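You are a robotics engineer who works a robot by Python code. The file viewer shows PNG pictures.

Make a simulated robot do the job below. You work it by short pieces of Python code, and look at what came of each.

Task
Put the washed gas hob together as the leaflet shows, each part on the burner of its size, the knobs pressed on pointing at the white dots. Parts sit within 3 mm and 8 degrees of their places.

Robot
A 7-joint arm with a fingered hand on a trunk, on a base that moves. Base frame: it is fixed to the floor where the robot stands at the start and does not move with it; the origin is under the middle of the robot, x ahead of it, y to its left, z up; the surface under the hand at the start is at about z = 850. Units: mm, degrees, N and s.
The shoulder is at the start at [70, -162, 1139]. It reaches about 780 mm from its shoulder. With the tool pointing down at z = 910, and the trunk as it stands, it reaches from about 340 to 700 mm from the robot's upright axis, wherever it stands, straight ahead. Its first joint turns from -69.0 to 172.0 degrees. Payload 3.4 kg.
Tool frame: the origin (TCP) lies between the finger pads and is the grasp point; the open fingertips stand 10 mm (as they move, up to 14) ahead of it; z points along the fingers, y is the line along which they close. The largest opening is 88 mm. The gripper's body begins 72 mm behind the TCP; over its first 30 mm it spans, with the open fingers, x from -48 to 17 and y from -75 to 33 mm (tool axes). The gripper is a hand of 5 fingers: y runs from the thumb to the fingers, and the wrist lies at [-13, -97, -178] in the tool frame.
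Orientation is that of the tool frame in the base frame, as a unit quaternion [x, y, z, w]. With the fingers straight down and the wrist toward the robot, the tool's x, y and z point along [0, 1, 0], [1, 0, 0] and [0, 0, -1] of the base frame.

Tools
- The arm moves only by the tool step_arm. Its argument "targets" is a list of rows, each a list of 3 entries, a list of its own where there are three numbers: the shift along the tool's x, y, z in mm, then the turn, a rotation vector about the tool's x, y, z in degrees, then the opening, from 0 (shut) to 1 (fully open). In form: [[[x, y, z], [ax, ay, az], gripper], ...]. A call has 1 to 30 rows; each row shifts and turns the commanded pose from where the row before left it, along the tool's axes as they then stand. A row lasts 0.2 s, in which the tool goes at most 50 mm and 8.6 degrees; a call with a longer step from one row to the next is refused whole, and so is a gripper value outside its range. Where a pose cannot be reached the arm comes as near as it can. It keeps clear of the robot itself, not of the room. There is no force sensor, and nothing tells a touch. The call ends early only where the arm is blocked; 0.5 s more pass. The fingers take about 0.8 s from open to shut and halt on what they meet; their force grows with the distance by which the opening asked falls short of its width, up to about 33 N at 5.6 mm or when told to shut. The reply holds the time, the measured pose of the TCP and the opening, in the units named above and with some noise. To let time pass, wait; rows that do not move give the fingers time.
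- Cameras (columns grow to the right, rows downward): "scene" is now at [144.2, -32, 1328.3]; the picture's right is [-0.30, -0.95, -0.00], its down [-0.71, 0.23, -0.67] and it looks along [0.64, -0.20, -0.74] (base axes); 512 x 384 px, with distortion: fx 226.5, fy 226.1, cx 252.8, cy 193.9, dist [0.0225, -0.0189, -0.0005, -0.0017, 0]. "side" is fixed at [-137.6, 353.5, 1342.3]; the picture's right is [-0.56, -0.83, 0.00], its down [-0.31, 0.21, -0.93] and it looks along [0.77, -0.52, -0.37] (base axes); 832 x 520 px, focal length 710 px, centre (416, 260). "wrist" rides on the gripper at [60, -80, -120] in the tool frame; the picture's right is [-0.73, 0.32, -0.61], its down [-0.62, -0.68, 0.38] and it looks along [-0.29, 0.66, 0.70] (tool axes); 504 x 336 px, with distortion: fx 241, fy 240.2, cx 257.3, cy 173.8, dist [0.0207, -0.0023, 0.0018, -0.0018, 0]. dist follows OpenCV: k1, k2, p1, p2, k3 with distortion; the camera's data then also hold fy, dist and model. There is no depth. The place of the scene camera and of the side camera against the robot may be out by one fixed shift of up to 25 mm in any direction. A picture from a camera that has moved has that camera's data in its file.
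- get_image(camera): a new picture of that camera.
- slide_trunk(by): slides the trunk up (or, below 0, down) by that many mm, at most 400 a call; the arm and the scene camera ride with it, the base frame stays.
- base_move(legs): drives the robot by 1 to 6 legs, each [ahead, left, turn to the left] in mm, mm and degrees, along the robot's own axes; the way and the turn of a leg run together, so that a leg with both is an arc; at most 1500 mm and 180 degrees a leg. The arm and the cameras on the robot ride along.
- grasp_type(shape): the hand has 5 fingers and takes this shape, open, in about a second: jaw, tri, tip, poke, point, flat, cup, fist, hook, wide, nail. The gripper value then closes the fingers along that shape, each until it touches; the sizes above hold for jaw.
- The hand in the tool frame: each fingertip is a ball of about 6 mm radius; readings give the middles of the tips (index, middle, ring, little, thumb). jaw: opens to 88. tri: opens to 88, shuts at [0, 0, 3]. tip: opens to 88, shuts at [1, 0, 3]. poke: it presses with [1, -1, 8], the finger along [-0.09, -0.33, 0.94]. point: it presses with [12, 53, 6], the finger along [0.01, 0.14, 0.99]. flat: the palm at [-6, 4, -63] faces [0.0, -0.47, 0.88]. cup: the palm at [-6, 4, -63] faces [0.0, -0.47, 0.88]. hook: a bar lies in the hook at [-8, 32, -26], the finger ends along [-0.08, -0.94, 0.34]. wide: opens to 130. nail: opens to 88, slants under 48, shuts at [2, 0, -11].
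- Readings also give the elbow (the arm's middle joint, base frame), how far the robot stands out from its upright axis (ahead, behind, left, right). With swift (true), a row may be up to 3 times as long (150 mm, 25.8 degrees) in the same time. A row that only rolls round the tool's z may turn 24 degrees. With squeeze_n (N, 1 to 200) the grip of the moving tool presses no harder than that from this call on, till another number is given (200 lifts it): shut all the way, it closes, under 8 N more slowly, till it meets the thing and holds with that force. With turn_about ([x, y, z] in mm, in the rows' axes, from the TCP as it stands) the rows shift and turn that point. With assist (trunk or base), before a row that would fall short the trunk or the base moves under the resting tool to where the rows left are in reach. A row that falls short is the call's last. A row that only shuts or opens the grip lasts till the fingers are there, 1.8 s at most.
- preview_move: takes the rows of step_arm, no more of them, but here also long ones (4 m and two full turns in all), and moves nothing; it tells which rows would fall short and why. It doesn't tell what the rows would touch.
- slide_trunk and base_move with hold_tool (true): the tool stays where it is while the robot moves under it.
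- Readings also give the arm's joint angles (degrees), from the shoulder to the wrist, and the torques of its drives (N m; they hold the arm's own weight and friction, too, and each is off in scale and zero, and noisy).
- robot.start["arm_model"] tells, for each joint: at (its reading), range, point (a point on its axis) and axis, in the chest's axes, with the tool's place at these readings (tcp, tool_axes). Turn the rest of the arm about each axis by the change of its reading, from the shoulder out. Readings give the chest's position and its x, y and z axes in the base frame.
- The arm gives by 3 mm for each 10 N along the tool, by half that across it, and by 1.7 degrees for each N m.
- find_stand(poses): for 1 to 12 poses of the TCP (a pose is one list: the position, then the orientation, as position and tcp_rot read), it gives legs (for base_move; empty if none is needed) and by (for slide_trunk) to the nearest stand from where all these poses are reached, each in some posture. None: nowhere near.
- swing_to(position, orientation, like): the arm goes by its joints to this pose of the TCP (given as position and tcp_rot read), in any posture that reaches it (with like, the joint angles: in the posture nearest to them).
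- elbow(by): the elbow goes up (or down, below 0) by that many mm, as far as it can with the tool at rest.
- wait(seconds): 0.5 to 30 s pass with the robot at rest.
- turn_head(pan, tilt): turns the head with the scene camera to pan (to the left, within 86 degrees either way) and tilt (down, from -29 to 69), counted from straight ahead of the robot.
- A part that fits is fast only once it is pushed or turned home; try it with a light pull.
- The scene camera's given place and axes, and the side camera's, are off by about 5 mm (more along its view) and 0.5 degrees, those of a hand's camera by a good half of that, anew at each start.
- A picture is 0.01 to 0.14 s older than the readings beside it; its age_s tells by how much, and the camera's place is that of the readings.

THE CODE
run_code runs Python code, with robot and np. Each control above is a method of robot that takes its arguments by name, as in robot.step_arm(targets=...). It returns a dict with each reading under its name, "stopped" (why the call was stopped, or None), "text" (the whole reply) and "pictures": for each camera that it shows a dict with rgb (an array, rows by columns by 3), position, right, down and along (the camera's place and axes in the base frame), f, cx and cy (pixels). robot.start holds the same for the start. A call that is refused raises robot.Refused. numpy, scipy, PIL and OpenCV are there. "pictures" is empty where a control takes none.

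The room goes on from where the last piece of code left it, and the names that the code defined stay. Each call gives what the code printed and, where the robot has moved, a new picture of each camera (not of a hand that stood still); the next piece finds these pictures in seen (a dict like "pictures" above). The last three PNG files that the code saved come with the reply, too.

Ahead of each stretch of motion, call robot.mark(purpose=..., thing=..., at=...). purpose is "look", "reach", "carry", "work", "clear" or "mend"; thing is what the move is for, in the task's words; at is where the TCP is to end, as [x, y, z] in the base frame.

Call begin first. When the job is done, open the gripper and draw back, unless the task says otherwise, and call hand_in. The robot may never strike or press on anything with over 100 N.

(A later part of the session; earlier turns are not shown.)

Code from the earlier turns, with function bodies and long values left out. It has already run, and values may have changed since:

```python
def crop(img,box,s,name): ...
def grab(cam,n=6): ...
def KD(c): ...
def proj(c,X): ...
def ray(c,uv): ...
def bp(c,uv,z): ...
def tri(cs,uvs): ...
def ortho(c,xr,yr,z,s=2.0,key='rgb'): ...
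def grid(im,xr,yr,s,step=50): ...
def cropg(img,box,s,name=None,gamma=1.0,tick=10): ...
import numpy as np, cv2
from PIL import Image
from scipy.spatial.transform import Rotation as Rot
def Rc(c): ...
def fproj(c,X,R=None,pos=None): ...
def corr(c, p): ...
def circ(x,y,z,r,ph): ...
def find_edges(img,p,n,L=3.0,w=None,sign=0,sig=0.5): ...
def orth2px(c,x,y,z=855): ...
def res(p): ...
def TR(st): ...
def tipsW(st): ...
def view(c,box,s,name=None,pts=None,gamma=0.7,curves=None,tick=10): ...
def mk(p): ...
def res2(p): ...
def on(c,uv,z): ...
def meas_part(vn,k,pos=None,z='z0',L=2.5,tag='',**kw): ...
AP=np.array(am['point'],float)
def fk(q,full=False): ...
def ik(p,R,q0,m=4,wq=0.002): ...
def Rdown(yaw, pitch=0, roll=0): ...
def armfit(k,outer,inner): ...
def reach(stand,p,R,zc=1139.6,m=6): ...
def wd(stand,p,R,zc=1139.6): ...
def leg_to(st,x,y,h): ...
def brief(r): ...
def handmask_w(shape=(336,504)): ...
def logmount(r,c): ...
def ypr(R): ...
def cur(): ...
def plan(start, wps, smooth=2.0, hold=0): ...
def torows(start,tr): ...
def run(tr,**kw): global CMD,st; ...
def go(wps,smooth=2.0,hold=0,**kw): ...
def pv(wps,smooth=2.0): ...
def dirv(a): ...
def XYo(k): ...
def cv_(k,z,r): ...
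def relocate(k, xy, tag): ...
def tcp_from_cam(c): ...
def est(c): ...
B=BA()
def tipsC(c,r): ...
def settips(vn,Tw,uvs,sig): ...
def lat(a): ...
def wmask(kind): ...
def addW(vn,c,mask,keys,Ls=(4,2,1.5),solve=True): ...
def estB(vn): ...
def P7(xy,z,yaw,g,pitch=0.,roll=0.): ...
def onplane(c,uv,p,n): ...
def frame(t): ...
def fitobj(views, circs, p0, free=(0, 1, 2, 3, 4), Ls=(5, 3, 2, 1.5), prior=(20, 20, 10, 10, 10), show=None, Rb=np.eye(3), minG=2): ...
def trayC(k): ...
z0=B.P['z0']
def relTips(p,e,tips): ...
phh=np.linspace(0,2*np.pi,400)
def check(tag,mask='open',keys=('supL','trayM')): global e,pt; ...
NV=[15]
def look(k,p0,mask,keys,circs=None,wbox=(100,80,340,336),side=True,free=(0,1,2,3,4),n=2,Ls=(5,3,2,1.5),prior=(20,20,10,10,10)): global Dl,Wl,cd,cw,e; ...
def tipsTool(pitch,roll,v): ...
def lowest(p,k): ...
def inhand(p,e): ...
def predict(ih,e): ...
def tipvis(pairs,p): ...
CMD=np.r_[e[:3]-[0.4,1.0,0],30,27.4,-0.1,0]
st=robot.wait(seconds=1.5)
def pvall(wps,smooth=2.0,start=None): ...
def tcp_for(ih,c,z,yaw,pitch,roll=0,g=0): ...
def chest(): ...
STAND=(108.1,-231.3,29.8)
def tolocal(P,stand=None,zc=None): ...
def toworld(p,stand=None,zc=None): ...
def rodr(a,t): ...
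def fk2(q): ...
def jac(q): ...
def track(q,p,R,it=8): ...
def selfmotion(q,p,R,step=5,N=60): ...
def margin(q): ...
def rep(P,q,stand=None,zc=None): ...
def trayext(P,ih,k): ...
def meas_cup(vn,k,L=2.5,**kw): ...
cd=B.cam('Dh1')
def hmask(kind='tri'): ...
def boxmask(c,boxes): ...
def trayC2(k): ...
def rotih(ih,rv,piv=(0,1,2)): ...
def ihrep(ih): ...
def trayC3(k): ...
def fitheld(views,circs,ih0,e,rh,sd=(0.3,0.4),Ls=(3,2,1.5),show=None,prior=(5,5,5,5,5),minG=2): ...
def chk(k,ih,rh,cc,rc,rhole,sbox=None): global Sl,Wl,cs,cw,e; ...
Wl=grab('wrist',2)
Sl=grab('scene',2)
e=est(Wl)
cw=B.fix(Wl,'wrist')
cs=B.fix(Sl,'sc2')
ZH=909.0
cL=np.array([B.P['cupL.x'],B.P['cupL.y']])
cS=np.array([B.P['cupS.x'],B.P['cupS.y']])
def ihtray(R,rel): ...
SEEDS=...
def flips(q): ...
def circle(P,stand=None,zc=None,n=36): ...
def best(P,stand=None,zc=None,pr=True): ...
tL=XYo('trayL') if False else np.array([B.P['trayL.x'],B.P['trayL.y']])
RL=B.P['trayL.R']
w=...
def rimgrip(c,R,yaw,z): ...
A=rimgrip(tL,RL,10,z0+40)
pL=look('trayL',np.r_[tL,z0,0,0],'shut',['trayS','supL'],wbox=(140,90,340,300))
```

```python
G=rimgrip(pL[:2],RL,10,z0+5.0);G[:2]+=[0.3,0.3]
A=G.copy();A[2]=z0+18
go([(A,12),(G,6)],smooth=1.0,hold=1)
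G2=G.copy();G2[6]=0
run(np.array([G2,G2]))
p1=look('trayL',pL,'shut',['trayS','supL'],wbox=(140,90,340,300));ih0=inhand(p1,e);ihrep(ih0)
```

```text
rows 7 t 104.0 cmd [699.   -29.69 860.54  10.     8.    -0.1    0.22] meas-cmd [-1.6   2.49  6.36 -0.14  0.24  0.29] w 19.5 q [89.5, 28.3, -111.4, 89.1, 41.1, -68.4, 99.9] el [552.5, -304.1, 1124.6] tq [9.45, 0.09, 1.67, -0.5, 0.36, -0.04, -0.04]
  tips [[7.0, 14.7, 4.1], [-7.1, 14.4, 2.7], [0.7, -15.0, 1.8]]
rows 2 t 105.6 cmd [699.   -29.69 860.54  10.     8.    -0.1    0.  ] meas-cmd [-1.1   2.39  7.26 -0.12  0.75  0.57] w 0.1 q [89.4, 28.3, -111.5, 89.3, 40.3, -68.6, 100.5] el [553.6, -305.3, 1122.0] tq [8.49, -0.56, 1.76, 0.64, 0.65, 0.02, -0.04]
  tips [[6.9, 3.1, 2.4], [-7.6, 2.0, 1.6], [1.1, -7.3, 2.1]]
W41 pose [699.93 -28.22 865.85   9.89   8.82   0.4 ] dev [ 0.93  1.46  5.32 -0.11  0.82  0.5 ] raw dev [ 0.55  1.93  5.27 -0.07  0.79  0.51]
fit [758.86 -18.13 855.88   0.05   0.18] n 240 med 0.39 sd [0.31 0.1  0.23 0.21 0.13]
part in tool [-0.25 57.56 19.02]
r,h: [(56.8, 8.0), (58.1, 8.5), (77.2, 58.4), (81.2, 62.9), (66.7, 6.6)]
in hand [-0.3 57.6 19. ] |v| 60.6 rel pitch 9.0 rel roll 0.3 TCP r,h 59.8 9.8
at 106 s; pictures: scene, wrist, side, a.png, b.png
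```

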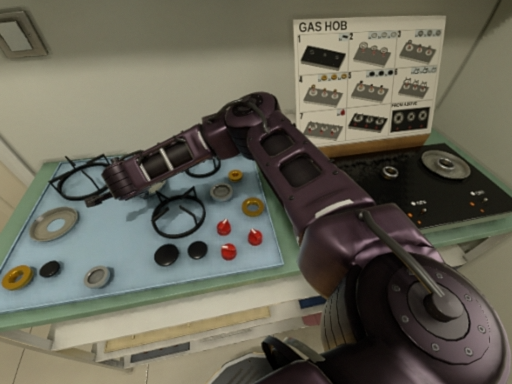

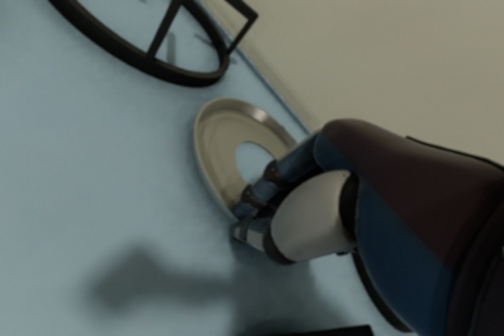

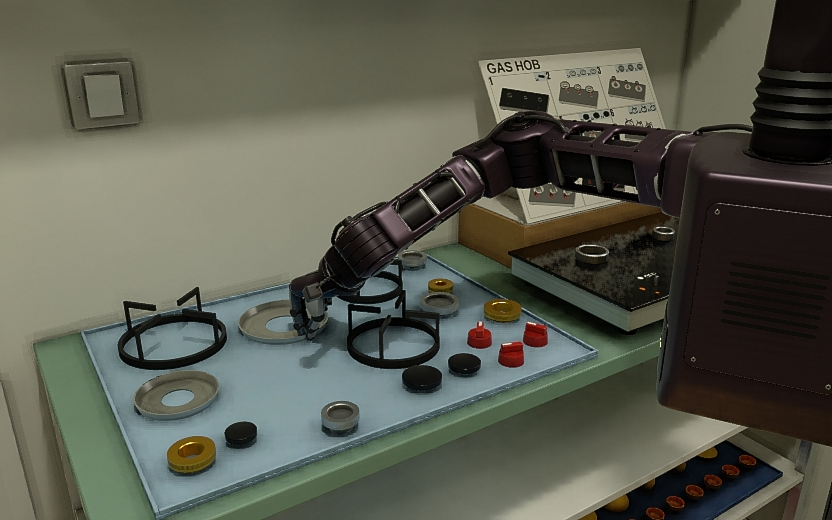

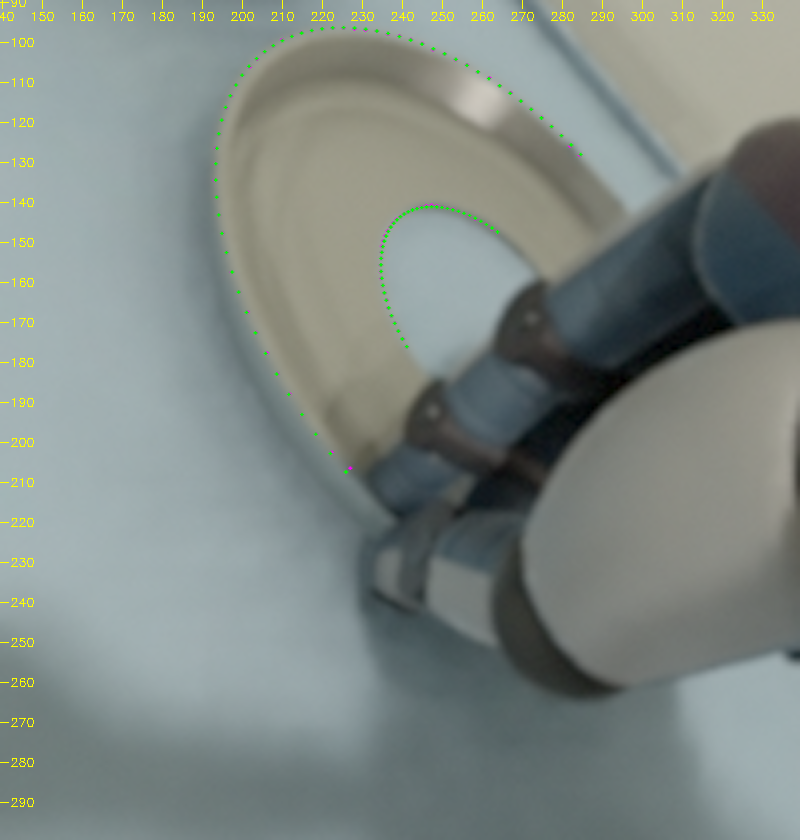

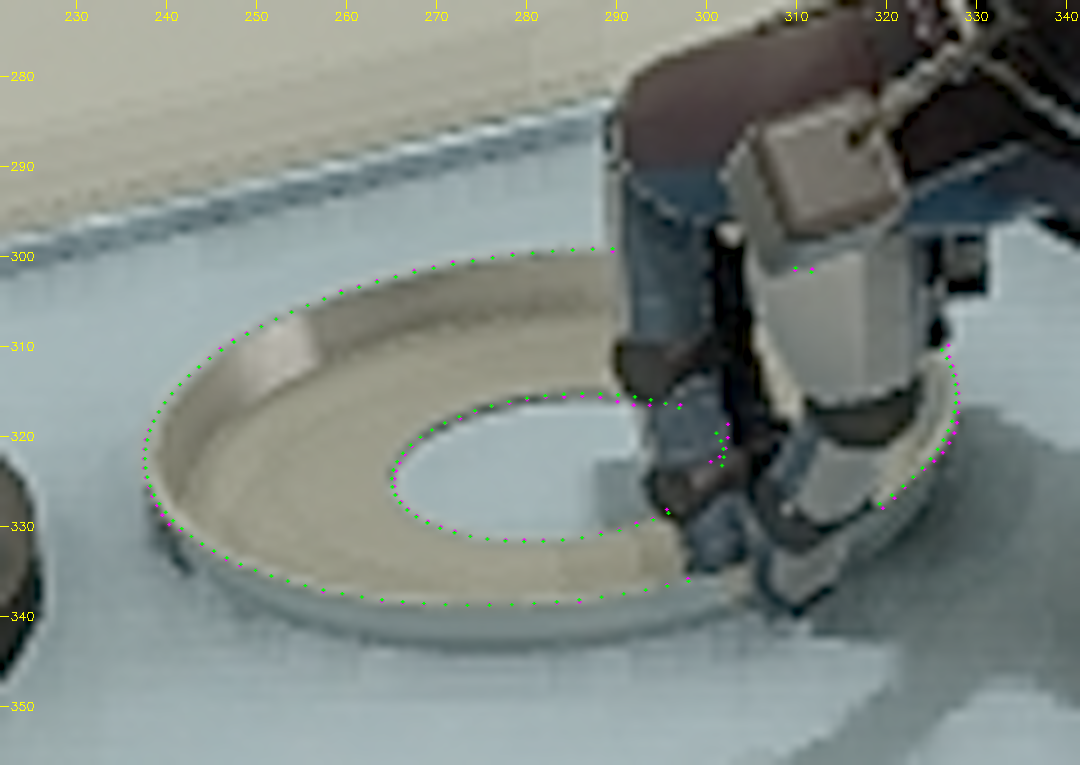

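```python
U=CMD.copy();U[2]=z0+12;U[4]=11
U2=CMD.copy();U2[2]=z0+30;U2[4]=23;U2[3]=14
U3=U2.copy();U3[2]=z0+56;U3[3]=18;U3[4]=24
w=[(U,6),(U2,5),(U3,10)]
r=pvall(w,smooth=1.0)
if 'every row' in r['text']:
    robot.mark(purpose='carry',thing='large drip tray',at=[550,-550,920])
    go(w,smooth=1.0)
    g0=predict(ihtray(RL,39),cur())
    p2=look('trayL',g0,'shut',['trayS','supL'],wbox=(140,90,340,300),Ls=(10,8,5,3,2,1.5))
    lowest(p2,'trayL');ihL=inhand(p2,e);ihrep(ihL)
```

```text
9 rows; k 1 | every row is in reach
fingertips at the last pose, as now bent (base frame): [[700.0, -20.0, 911.0], [704.0, -34.0, 912.0], [681.0, -55.0, 956.0], [682.0, -66.0, 960.0], [693.0, -28.0, 908.0]]
rows 9 t 107.9 cmd [699.   -29.69 911.54  18.    24.    -0.1    0.  ] meas-cmd [1.2  2.49 2.16 0.02 0.09 0.33] w 0.1 q [93.9, 33.1, -115.6, 102.5, 22.2, -71.2, 107.4] el [555.5, -330.7, 1139.7] tq [12.97, -0.51, 4.67, -0.49, -0.65, -0.3, 0.09]
  tips [[6.8, 3.0, 3.6], [-6.7, 4.1, 2.3], [-0.9, -3.6, 0.7]]
W42 pose [699.1  -28.25 912.79  18.16  23.97   0.24] dev [ 0.1   1.44  1.25  0.16 -0.03  0.34] raw dev [0.53 1.74 1.93 0.16 0.02 0.38]
fit [751.17  -0.36 886.33  -7.96  12.82] n 282 med 0.61 sd [0.38 0.16 0.22 0.13 0.09]
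part in tool [10.16 42.38 47.86]
r,h: [(58.5, 9.7), (60.9, 10.5), (105.9, 49.2), (113.0, 50.3), (66.4, 7.4)]
lowest foot z 870.1 tilt 15.1 about lat 14.7 about dir -3.6
in hand [10.2 42.4 47.9] |v| 64.7 rel pitch 38.7 rel roll 3.8 TCP r,h 63.9 10.2
at 108 s; pictures: scene, wrist, side, a.png, b.png
```

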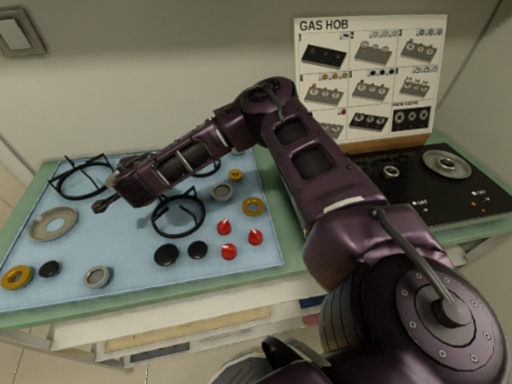

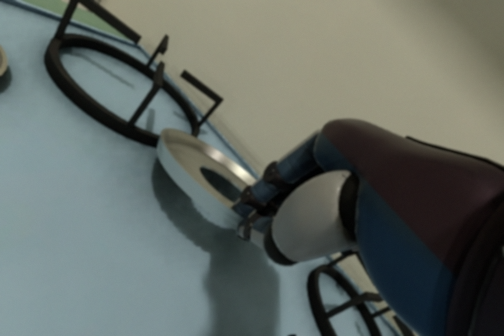

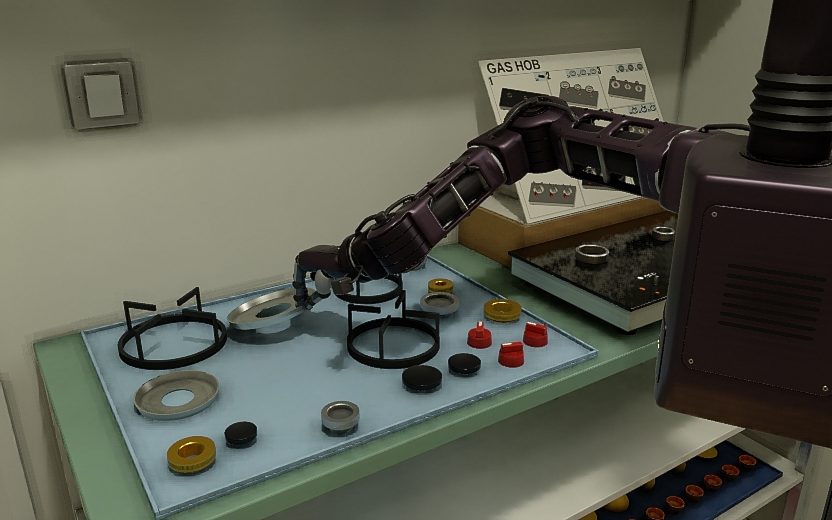

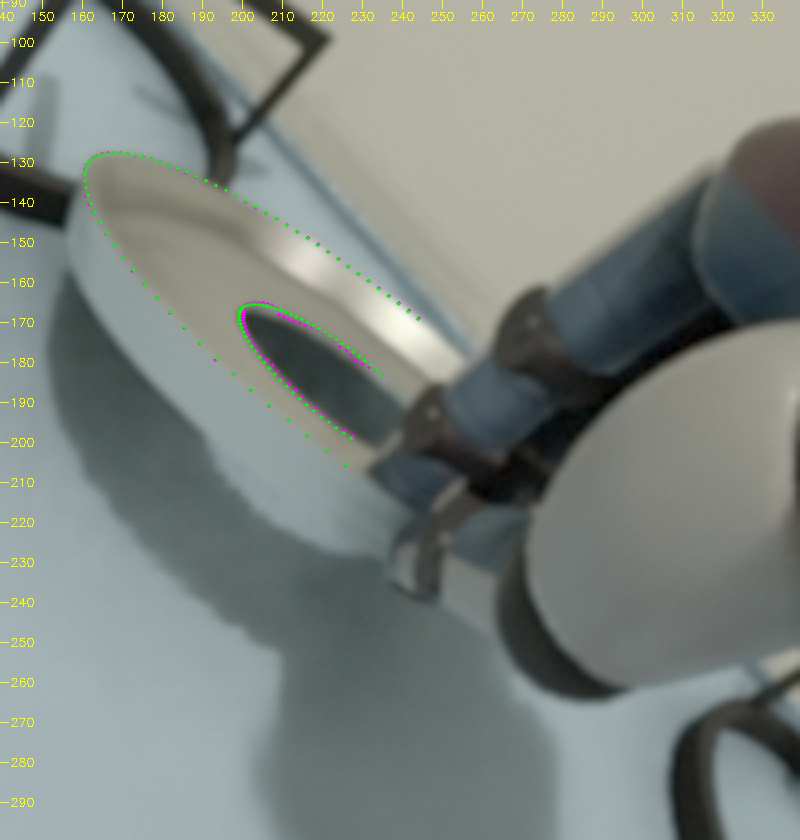

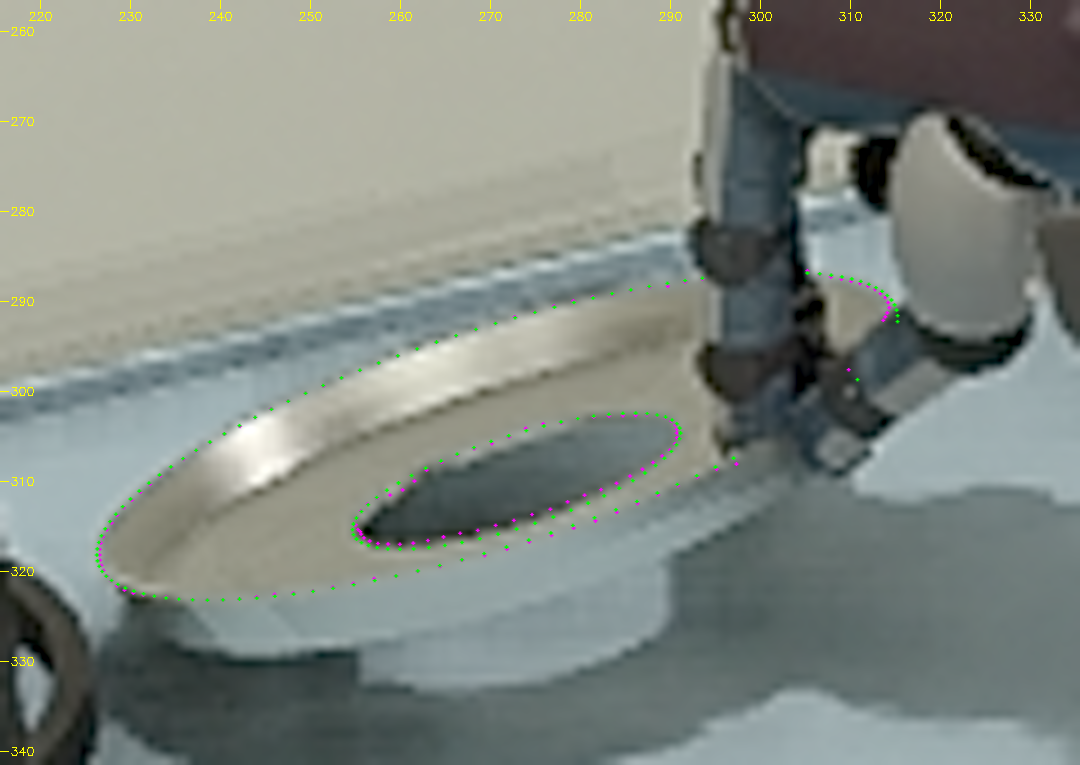

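```python
DEV=np.array([0.8,0.8,-0.5,0.05,0.05,0.3,0])
for yw in (48,40):
    H=tcp_for(ihL,cL,956,yw,35,-3)-DEV;Fin=H.copy();Fin[2]-=47
    w=[(P7((692,-42),975,25,0,22),22),(P7((650,-200),1002,45,0,16),42),(P7((595,-400),1005,50,0,16),42),(P7((565,-520),992,yw,0,28,-2),35),(H,22)]
    r=pvall(w+[(Fin,20)]);print(H,[tuple(map(int,trayext(P,ihL,'trayL'))) for P in plan(CMD,w)])
    best(H);best(Fin)
```

```text
22 rows; k 1 | every row is in reach
fingertips at the last pose, as now bent (base frame): [[560.0, -547.0, 923.0], [571.0, -554.0, 925.0], [553.0, -592.0, 968.0], [558.0, -601.0, 972.0], [562.0, -557.0, 922.0]]
[ 561.99 -556.01  971.91   47.95   34.95   -3.3     0.  ] [(874, 999), (887, 999), (907, 999), (923, 999), (931, 999), (935, 999), (939, 999), (942, 999), (944, 999), (944, 999), (945, 999), (946, 999), (946, 999), (948, 53), (951, 31), (954, 33), (955, 39), (952, 40), (949, 39), (948, 39)]
[48. 35.]  norm: m=12 n=3 q=[-52, 39, 79, 98, 125, -69, -67] el=[206, -609, 1000] flip: m=20 n=10 q=[38, 126, -101, 98, -137, -61, -144] el=[292, -618, 1260]
[48. 35.]  norm: m=13 n=3 q=[-53, 38, 71, 95, 128, -66, -76] el=[200, -606, 996] flip: m=23 n=9 q=[50, 121, -110, 95, -141, -58, -146] el=[292, -632, 1218]
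22 rows; k 1 | every row is in reach
fingertips at the last pose, as now bent (base frame): [[554.0, -541.0, 923.0], [564.0, -550.0, 925.0], [541.0, -585.0, 968.0], [545.0, -595.0, 971.0], [554.0, -551.0, 921.0]]
[ 555.03 -550.68  971.91   39.95   34.95   -3.3     0.  ] [(874, 999), (887, 999), (906, 999), (922, 999), (931, 999), (935, 999), (939, 999), (942, 999), (944, 999), (944, 999), (945, 999), (946, 999), (946, 999), (948, 56), (951, 27), (953, 27), (955, 32), (953, 36), (949, 37), (948, 38)]
[40. 35.]  norm: m=14 n=3 q=[-46, 33, 81, 107, 114, -67, -56] el=[191, -588, 968] flip: m=18 n=7 q=[37, 129, -102, 107, -126, -55, -152] el=[280, -612, 1276]
[40. 35.]  norm: m=17 n=4 q=[-46, 30, 74, 104, 115, -64, -65] el=[182, -579, 960] flip: m=20 n=8 q=[62, 127, -114, 104, -143, -45, -145] el=[245, -638, 1207]
at 108 s; pictures: scene, wrist, side
```

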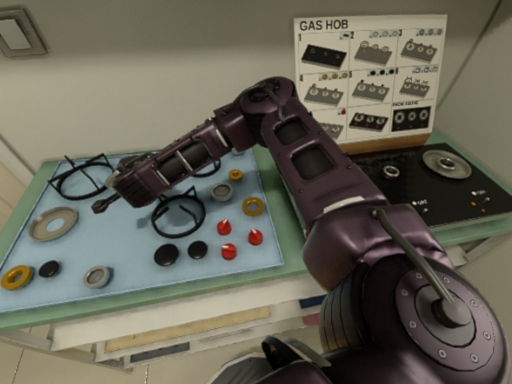

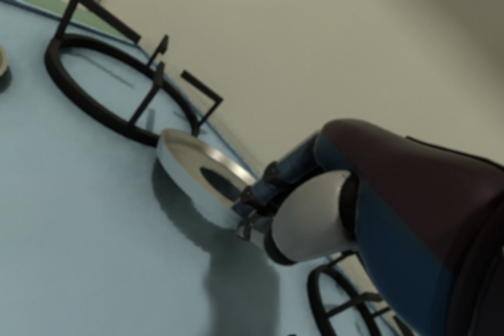

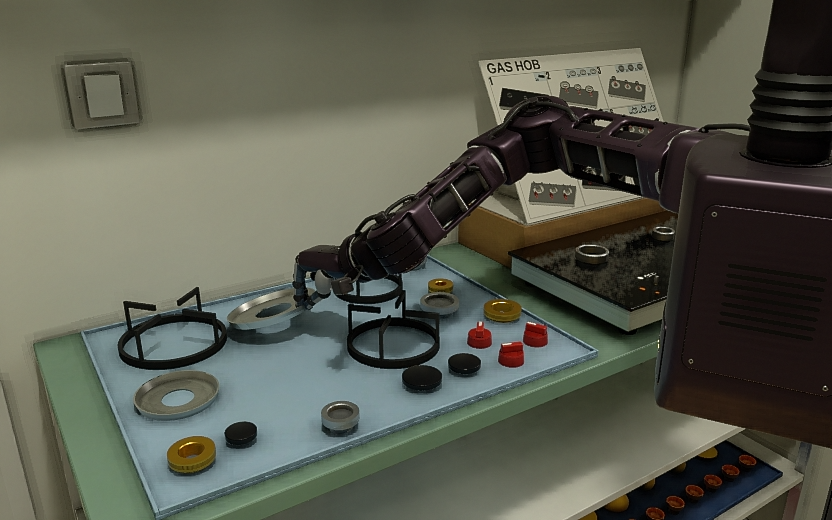

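```python
yw=48
H=tcp_for(ihL,cL,956,yw,35,-3)-DEV
w=[(P7((692,-42),978,25,0,22),22),(P7((650,-200),1005,45,0,16),42),(P7((595,-400),1005,50,0,16),42),(P7((565,-520),992,yw,0,28,-2),35),(H,22)]
go(w,smooth=2.0)
print([l for l in st['text'].split('\n') if 'reach' in l])
def hover_cup(k,tk,ih,rh,side=False):
    global e,cw,cs,cd,Wl,Sl,Dl
    tag='H%d'%NV[0];NV[0]+=1
    Wl=grab('wrist',3);B.addview(tag,Wl,'wrist',0.6,0.08);B.V[tag]['mask']=hmask()
    for L in (4,2.5,1.5):
        meas_cup(tag,k,L);B.solve(it=2,verbose=False)
    B.pp('cup'+k,'zc','v'+tag)
    cw=B.cam(tag);e=estB(tag);print('dev',e-CMD[:6],'raw',est(Wl)-CMD[:6])
    vs=[(cw,hmask(),.4)];sh=[((145,105,280,265),6,'a.png')]
    if side:
        Dl=grab('side',2);cd=B.fix(Dl,'side');u=fproj(cd,predict(ih,e)[:3])[0].astype(int)
        vs.append((cd,None,.5));sh.append(((u[0]-55,u[1]-30,u[0]+55,u[1]+45),9,'c.png'))
    p=fitheld(vs,trayC3(tk),ih,e,rh,Ls=(5,3,2,1.5),show=sh)
    ih=inhand(p,e);ihrep(ih);cc=np.array([B.P[f'cup{k}.x'],B.P[f'cup{k}.y']]);print('tray-cup',p[:2]-cc)
    B.show(tag,(140,175,250,275),7,'b.png')
    return p,ih,cc
p3,ihL2,cL=hover_cup('L','trayL',ihL,(64.2,10.2),side=True)
```

```text
rows 20 t 112.4 cmd [ 561.99 -556.01  971.91   47.95   34.95   -3.3     0.  ] meas-cmd [ 0.61  0.51 -0.61 -0.04  0.24 -0.1 ] w 0.1 q [125.3, 140.8, -101.7, 99.8, 127.0, -66.6, -67.3] el [204.9, -619.9, 1007.1] tq [-2.96, -7.96, 4.69, 2.26, 0.72, 0.42, 0.12]
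  tips [[6.8, 3.0, 3.6], [-8.2, 3.7, 2.9], [-1.4, -5.3, 1.9]]
[]
zc=920.9(0.4) cupL.x=597.7(0.5) cupL.y=-502.9(0.4) cupL.R=27.5(0.1) cupL.r=21.4(0.1) vH43.0=0.12(0.38) vH43.1=-0.38(0.45) vH43.2=-0.02(0.53) vH43.3=0.02(0.08) vH43.4=0.01(0.07) vH43.5=0.00(0.08)
dev [ 0.85  0.44  0.19  0.11  0.08 -0.13] raw [ 0.91  0.21 -0.21  0.1   0.06 -0.13]
fit [ 596.77 -502.37  955.45   -7.27   -2.62] n 260 med 0.61
in hand [11.3 41.8 48.8] |v| 65.3 rel pitch 38.7 rel roll 3.4 TCP r,h 64.3 11.3
tray-cup [-0.93  0.52]
at 112 s; pictures: scene, wrist, side, a.png, c.png, b.png
```

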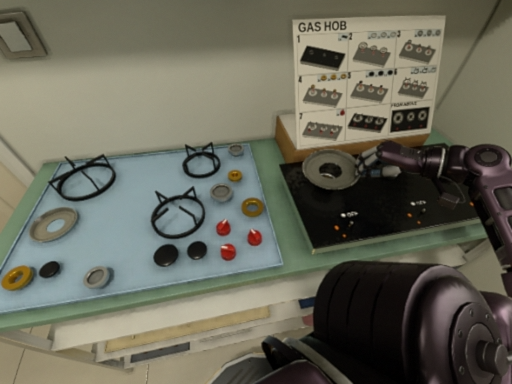

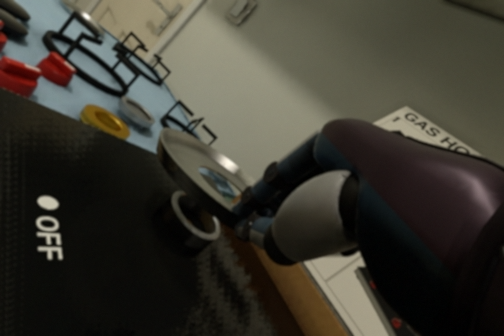

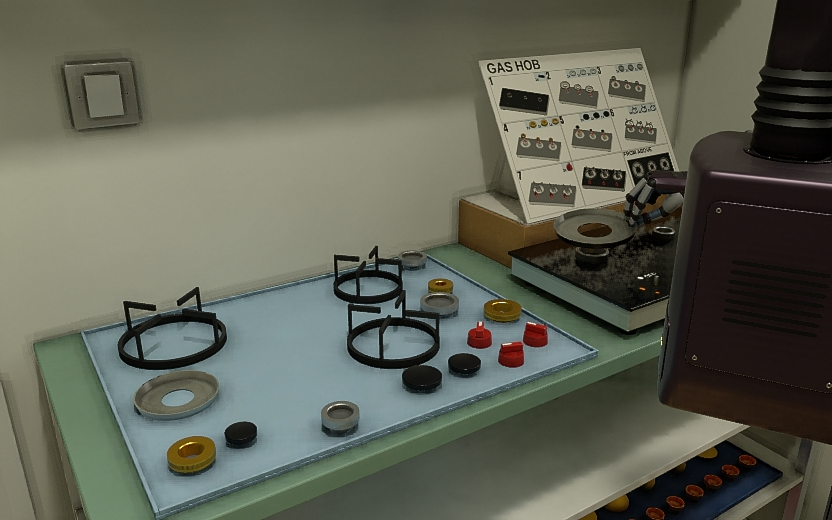

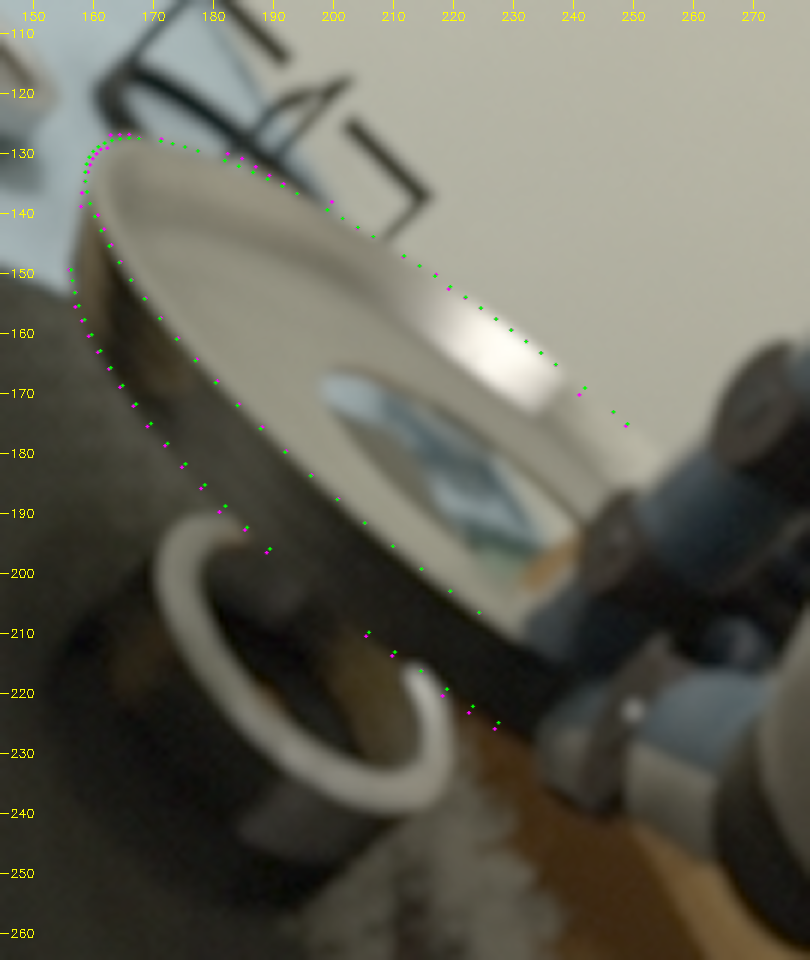

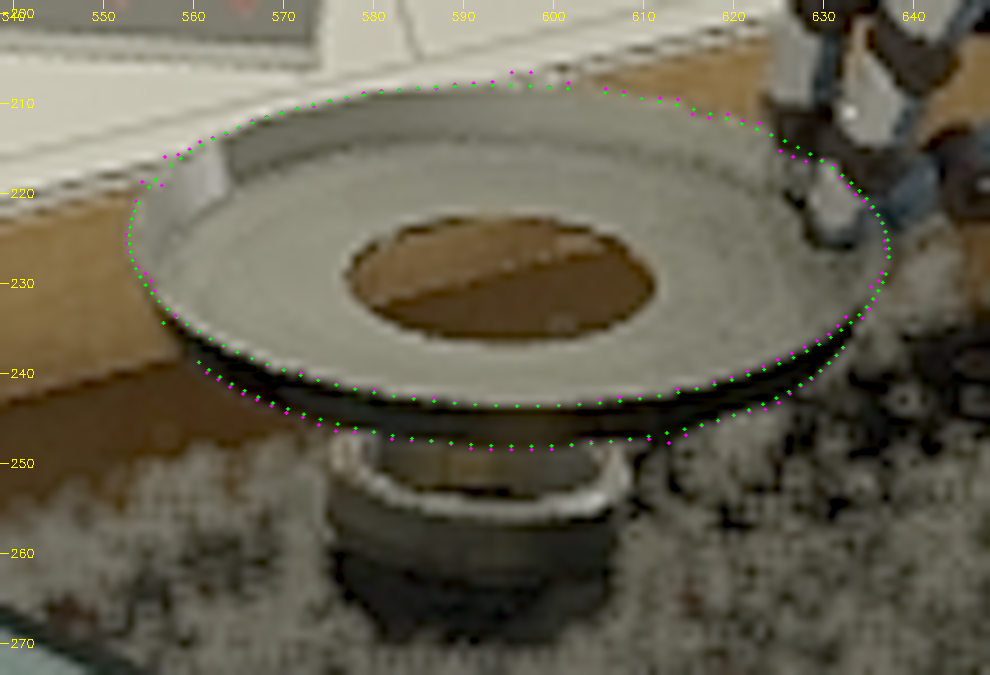

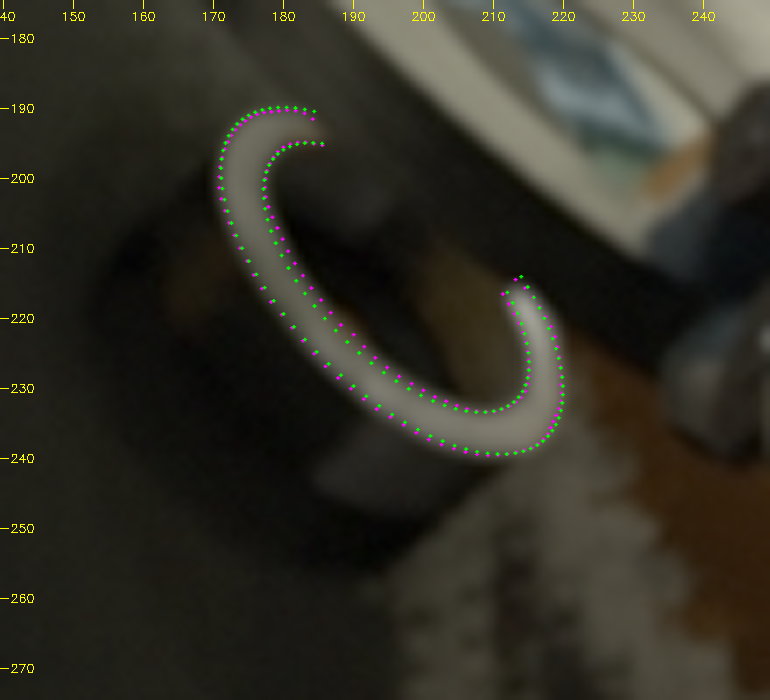

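```python
DEV=np.r_[e-CMD[:6],0]
H=tcp_for(ihL2,cL,927,48,37,3.4)-DEV;print(predict(ihL2,H[:6]+DEV[:6]))
Fin=H.copy();Fin[2]-=19
r=pvall([(H,9),(Fin,6)],smooth=1)
def chk2(k,ih,rh,cc,rc,rhole,side=True):
    global e,cw,cs,cd,Wl,Sl,Dl
    Wl=grab('wrist',3);Sl=grab('scene',2);e=est(Wl);print('dev',e-CMD[:6])
    cw=B.fix(Wl,'wrist');cs=B.fix(Sl,'sc2')
    p=fitheld([(cw,hmask(),.4)],trayC3(k),ih,e,rh)
    ih=inhand(p,e);ihrep(ih);print('tray-cup',p[:2]-cc)
    cv=[circ(*cc,921.0,rc,phh),p[:3]+circ(0,0,2,rhole,phh)@frame(p[3:]).T,p[:3]+circ(0,0,10.2,B.P[k+'.R'],phh)@frame(p[3:]).T]
    a=view(cw,(145,110,270,255),6,None,gamma=0.5,curves=cv);b=view(cw,(145,110,270,255),6,None,gamma=0.5)
    Image.fromarray(np.hstack([a,b])).save('a.png')
    u=fproj(cs,p[:3])[0].astype(int)
    view(cs,(u[0]-45,u[1]-32,min(u[0]+45,512),u[1]+32),11,'b.png',gamma=0.55,curves=cv)
    if side:
        Dl=grab('side',2);cd=B.fix(Dl,'side');u=fproj(cd,p[:3])[0].astype(int)
        view(cd,(u[0]-50,u[1]-28,u[0]+50,u[1]+28),11,'c.png',gamma=0.55,curves=cv)
    return p,ih
if 'every row' in r['text']:
    go([(H,9)],smooth=1.0)
    p4,ihL3=chk2('trayL',ihL2,(64.3,10.8),cL,27,28)
```

```text
[ 597.7  -502.9   927.     -1.24    1.14]
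8 rows; k 1 | every row is in reach
fingertips at the last pose, as now bent (base frame): [[562.0, -549.0, 920.0], [574.0, -558.0, 920.0], [558.0, -599.0, 961.0], [563.0, -608.0, 963.0], [563.0, -559.0, 917.0]]
rows 5 t 114.7 cmd [ 563.85 -558.07  939.97   47.89   36.92    3.53    0.  ] meas-cmd [ 1.45  0.07 -0.37  0.11  0.36 -0.23] w 0.1 q [126.0, 139.9, -108.5, 92.9, 132.8, -66.7, -71.4] el [210.2, -614.3, 1007.5] tq [-2.32, -8.04, 4.46, 2.17, 0.85, 0.2, 0.09]
  tips [[6.8, 3.0, 3.6], [-8.2, 3.7, 2.9], [-1.4, -5.3, 1.9]]
dev [ 2.23 -0.91 -0.43  0.13  0.35 -0.19]
fit [ 600.39 -504.93  927.05   -0.96    0.37] n 89 med 0.59
in hand [ 9.9 42.3 48.6] |v| 65.2 rel pitch 38.2 rel roll 3.7 TCP r,h 64.2 11.4
tray-cup [ 2.69 -2.03]
at 115 s; pictures: scene, wrist, side, a.png, b.png, c.png
```

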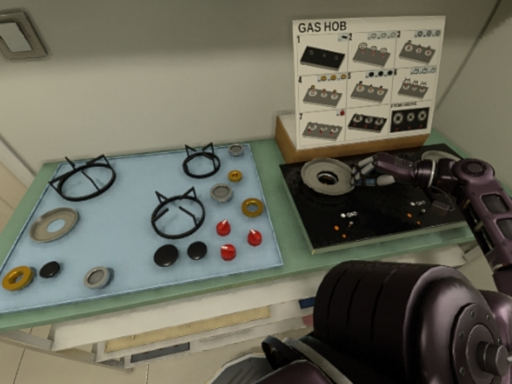

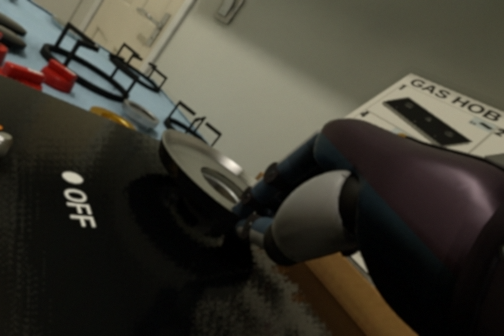

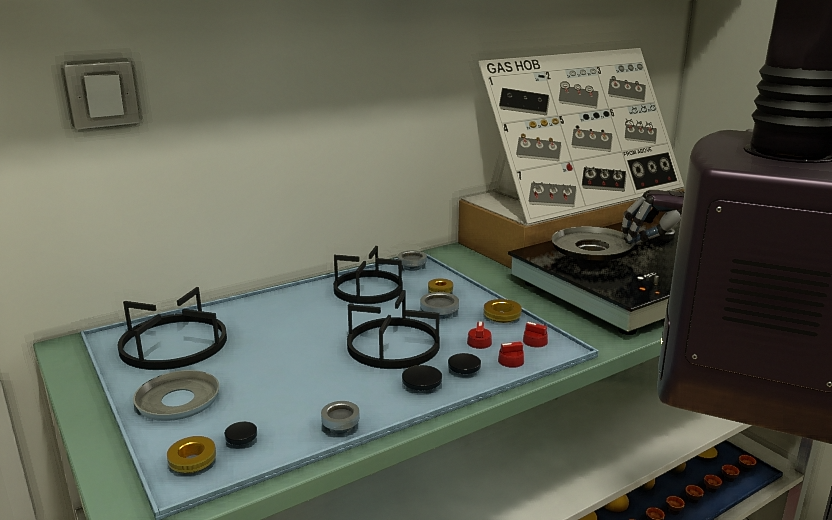

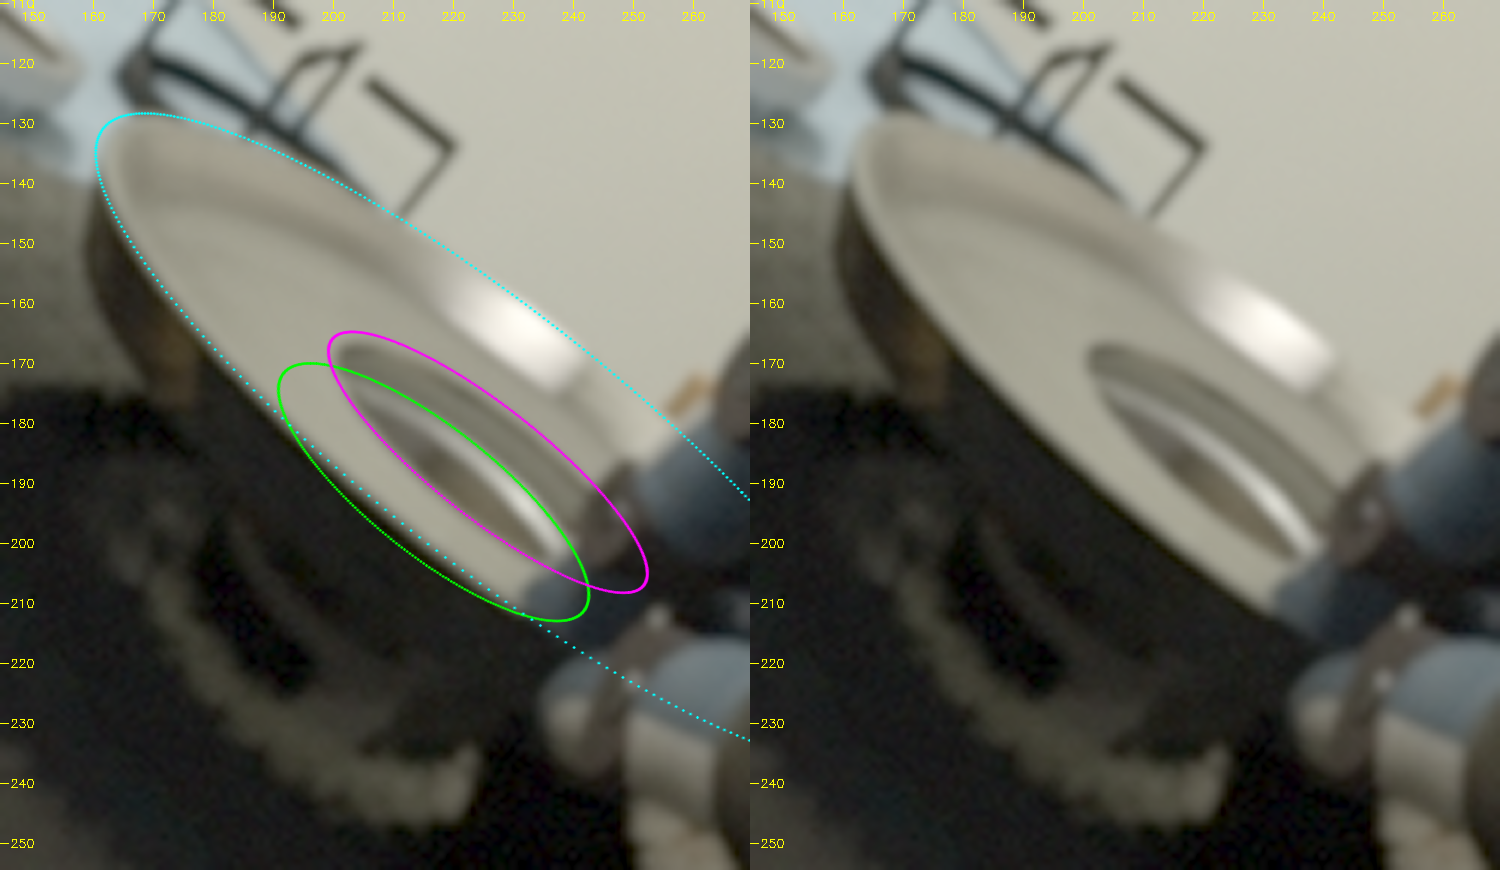

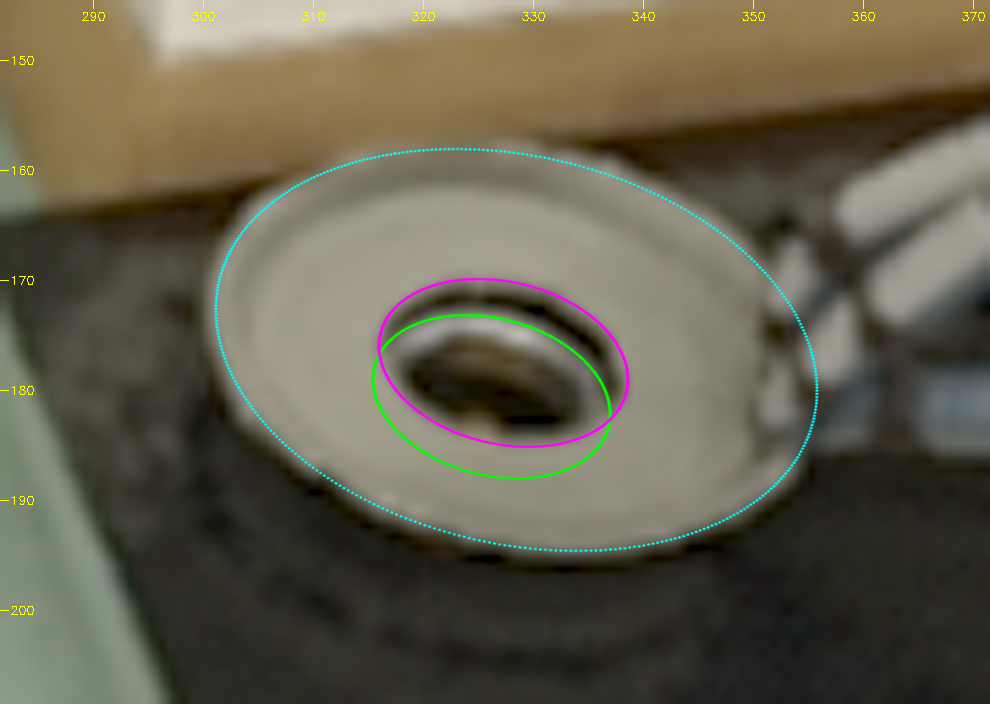

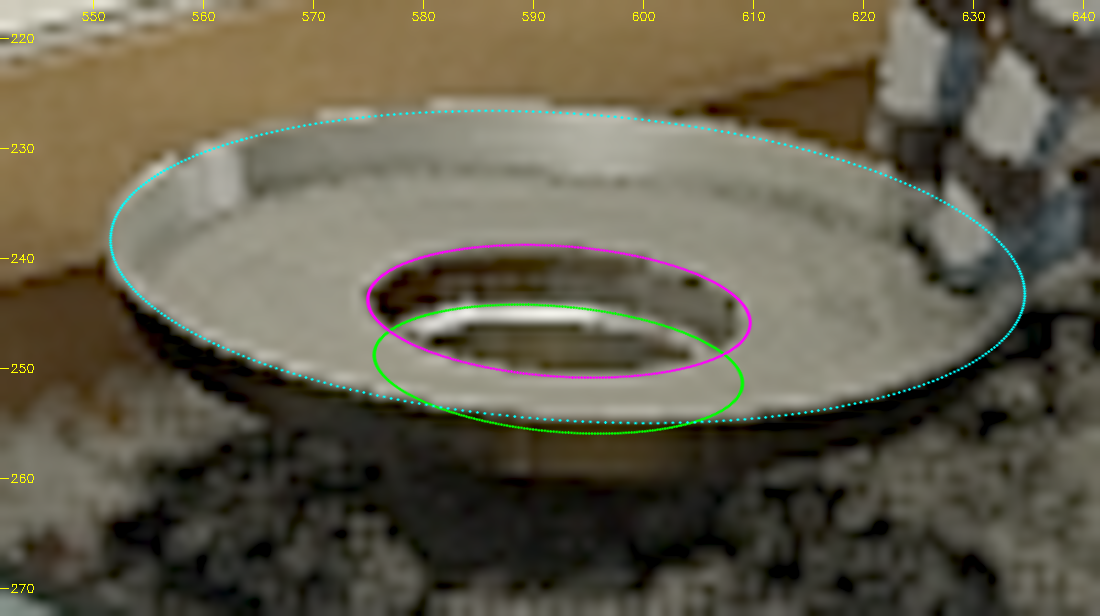

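```python
H=CMD.copy();H[:2]+=[-2.4,1.9];H[2]-=2.5
H2=H.copy();H2[2]-=9
go([(H,3),(H2,4)],smooth=0.8)
p5,ihL4=chk2('trayL',ihL3,(64.3,11.0),cL,27,28)
```

```text
rows 5 t 115.9 cmd [ 561.45 -556.17  928.47   47.89   36.92    3.53    0.  ] meas-cmd [ 0.85  1.57 -0.17  0.11  0.36 -0.23] w 0.1 q [126.8, 141.0, -110.1, 93.1, 132.2, -66.4, -72.7] el [207.3, -609.2, 997.5] tq [-2.17, -7.27, 4.38, 1.84, 0.89, 0.06, 0.07]
  tips [[6.8, 3.0, 3.6], [-8.2, 3.7, 2.9], [-1.4, -5.3, 1.9]]
dev [ 0.78  0.74 -0.11  0.14  0.35 -0.13]
fit [ 597.31 -501.8   916.08   -0.94   -0.1 ] n 87 med 0.43
in hand [ 9.  42.6 48.6] |v| 65.2 rel pitch 37.9 rel roll 4.1 TCP r,h 64.2 11.5
tray-cup [-0.39  1.1 ]
at 116 s; pictures: scene, wrist, side, a.png, b.png, c.png
```

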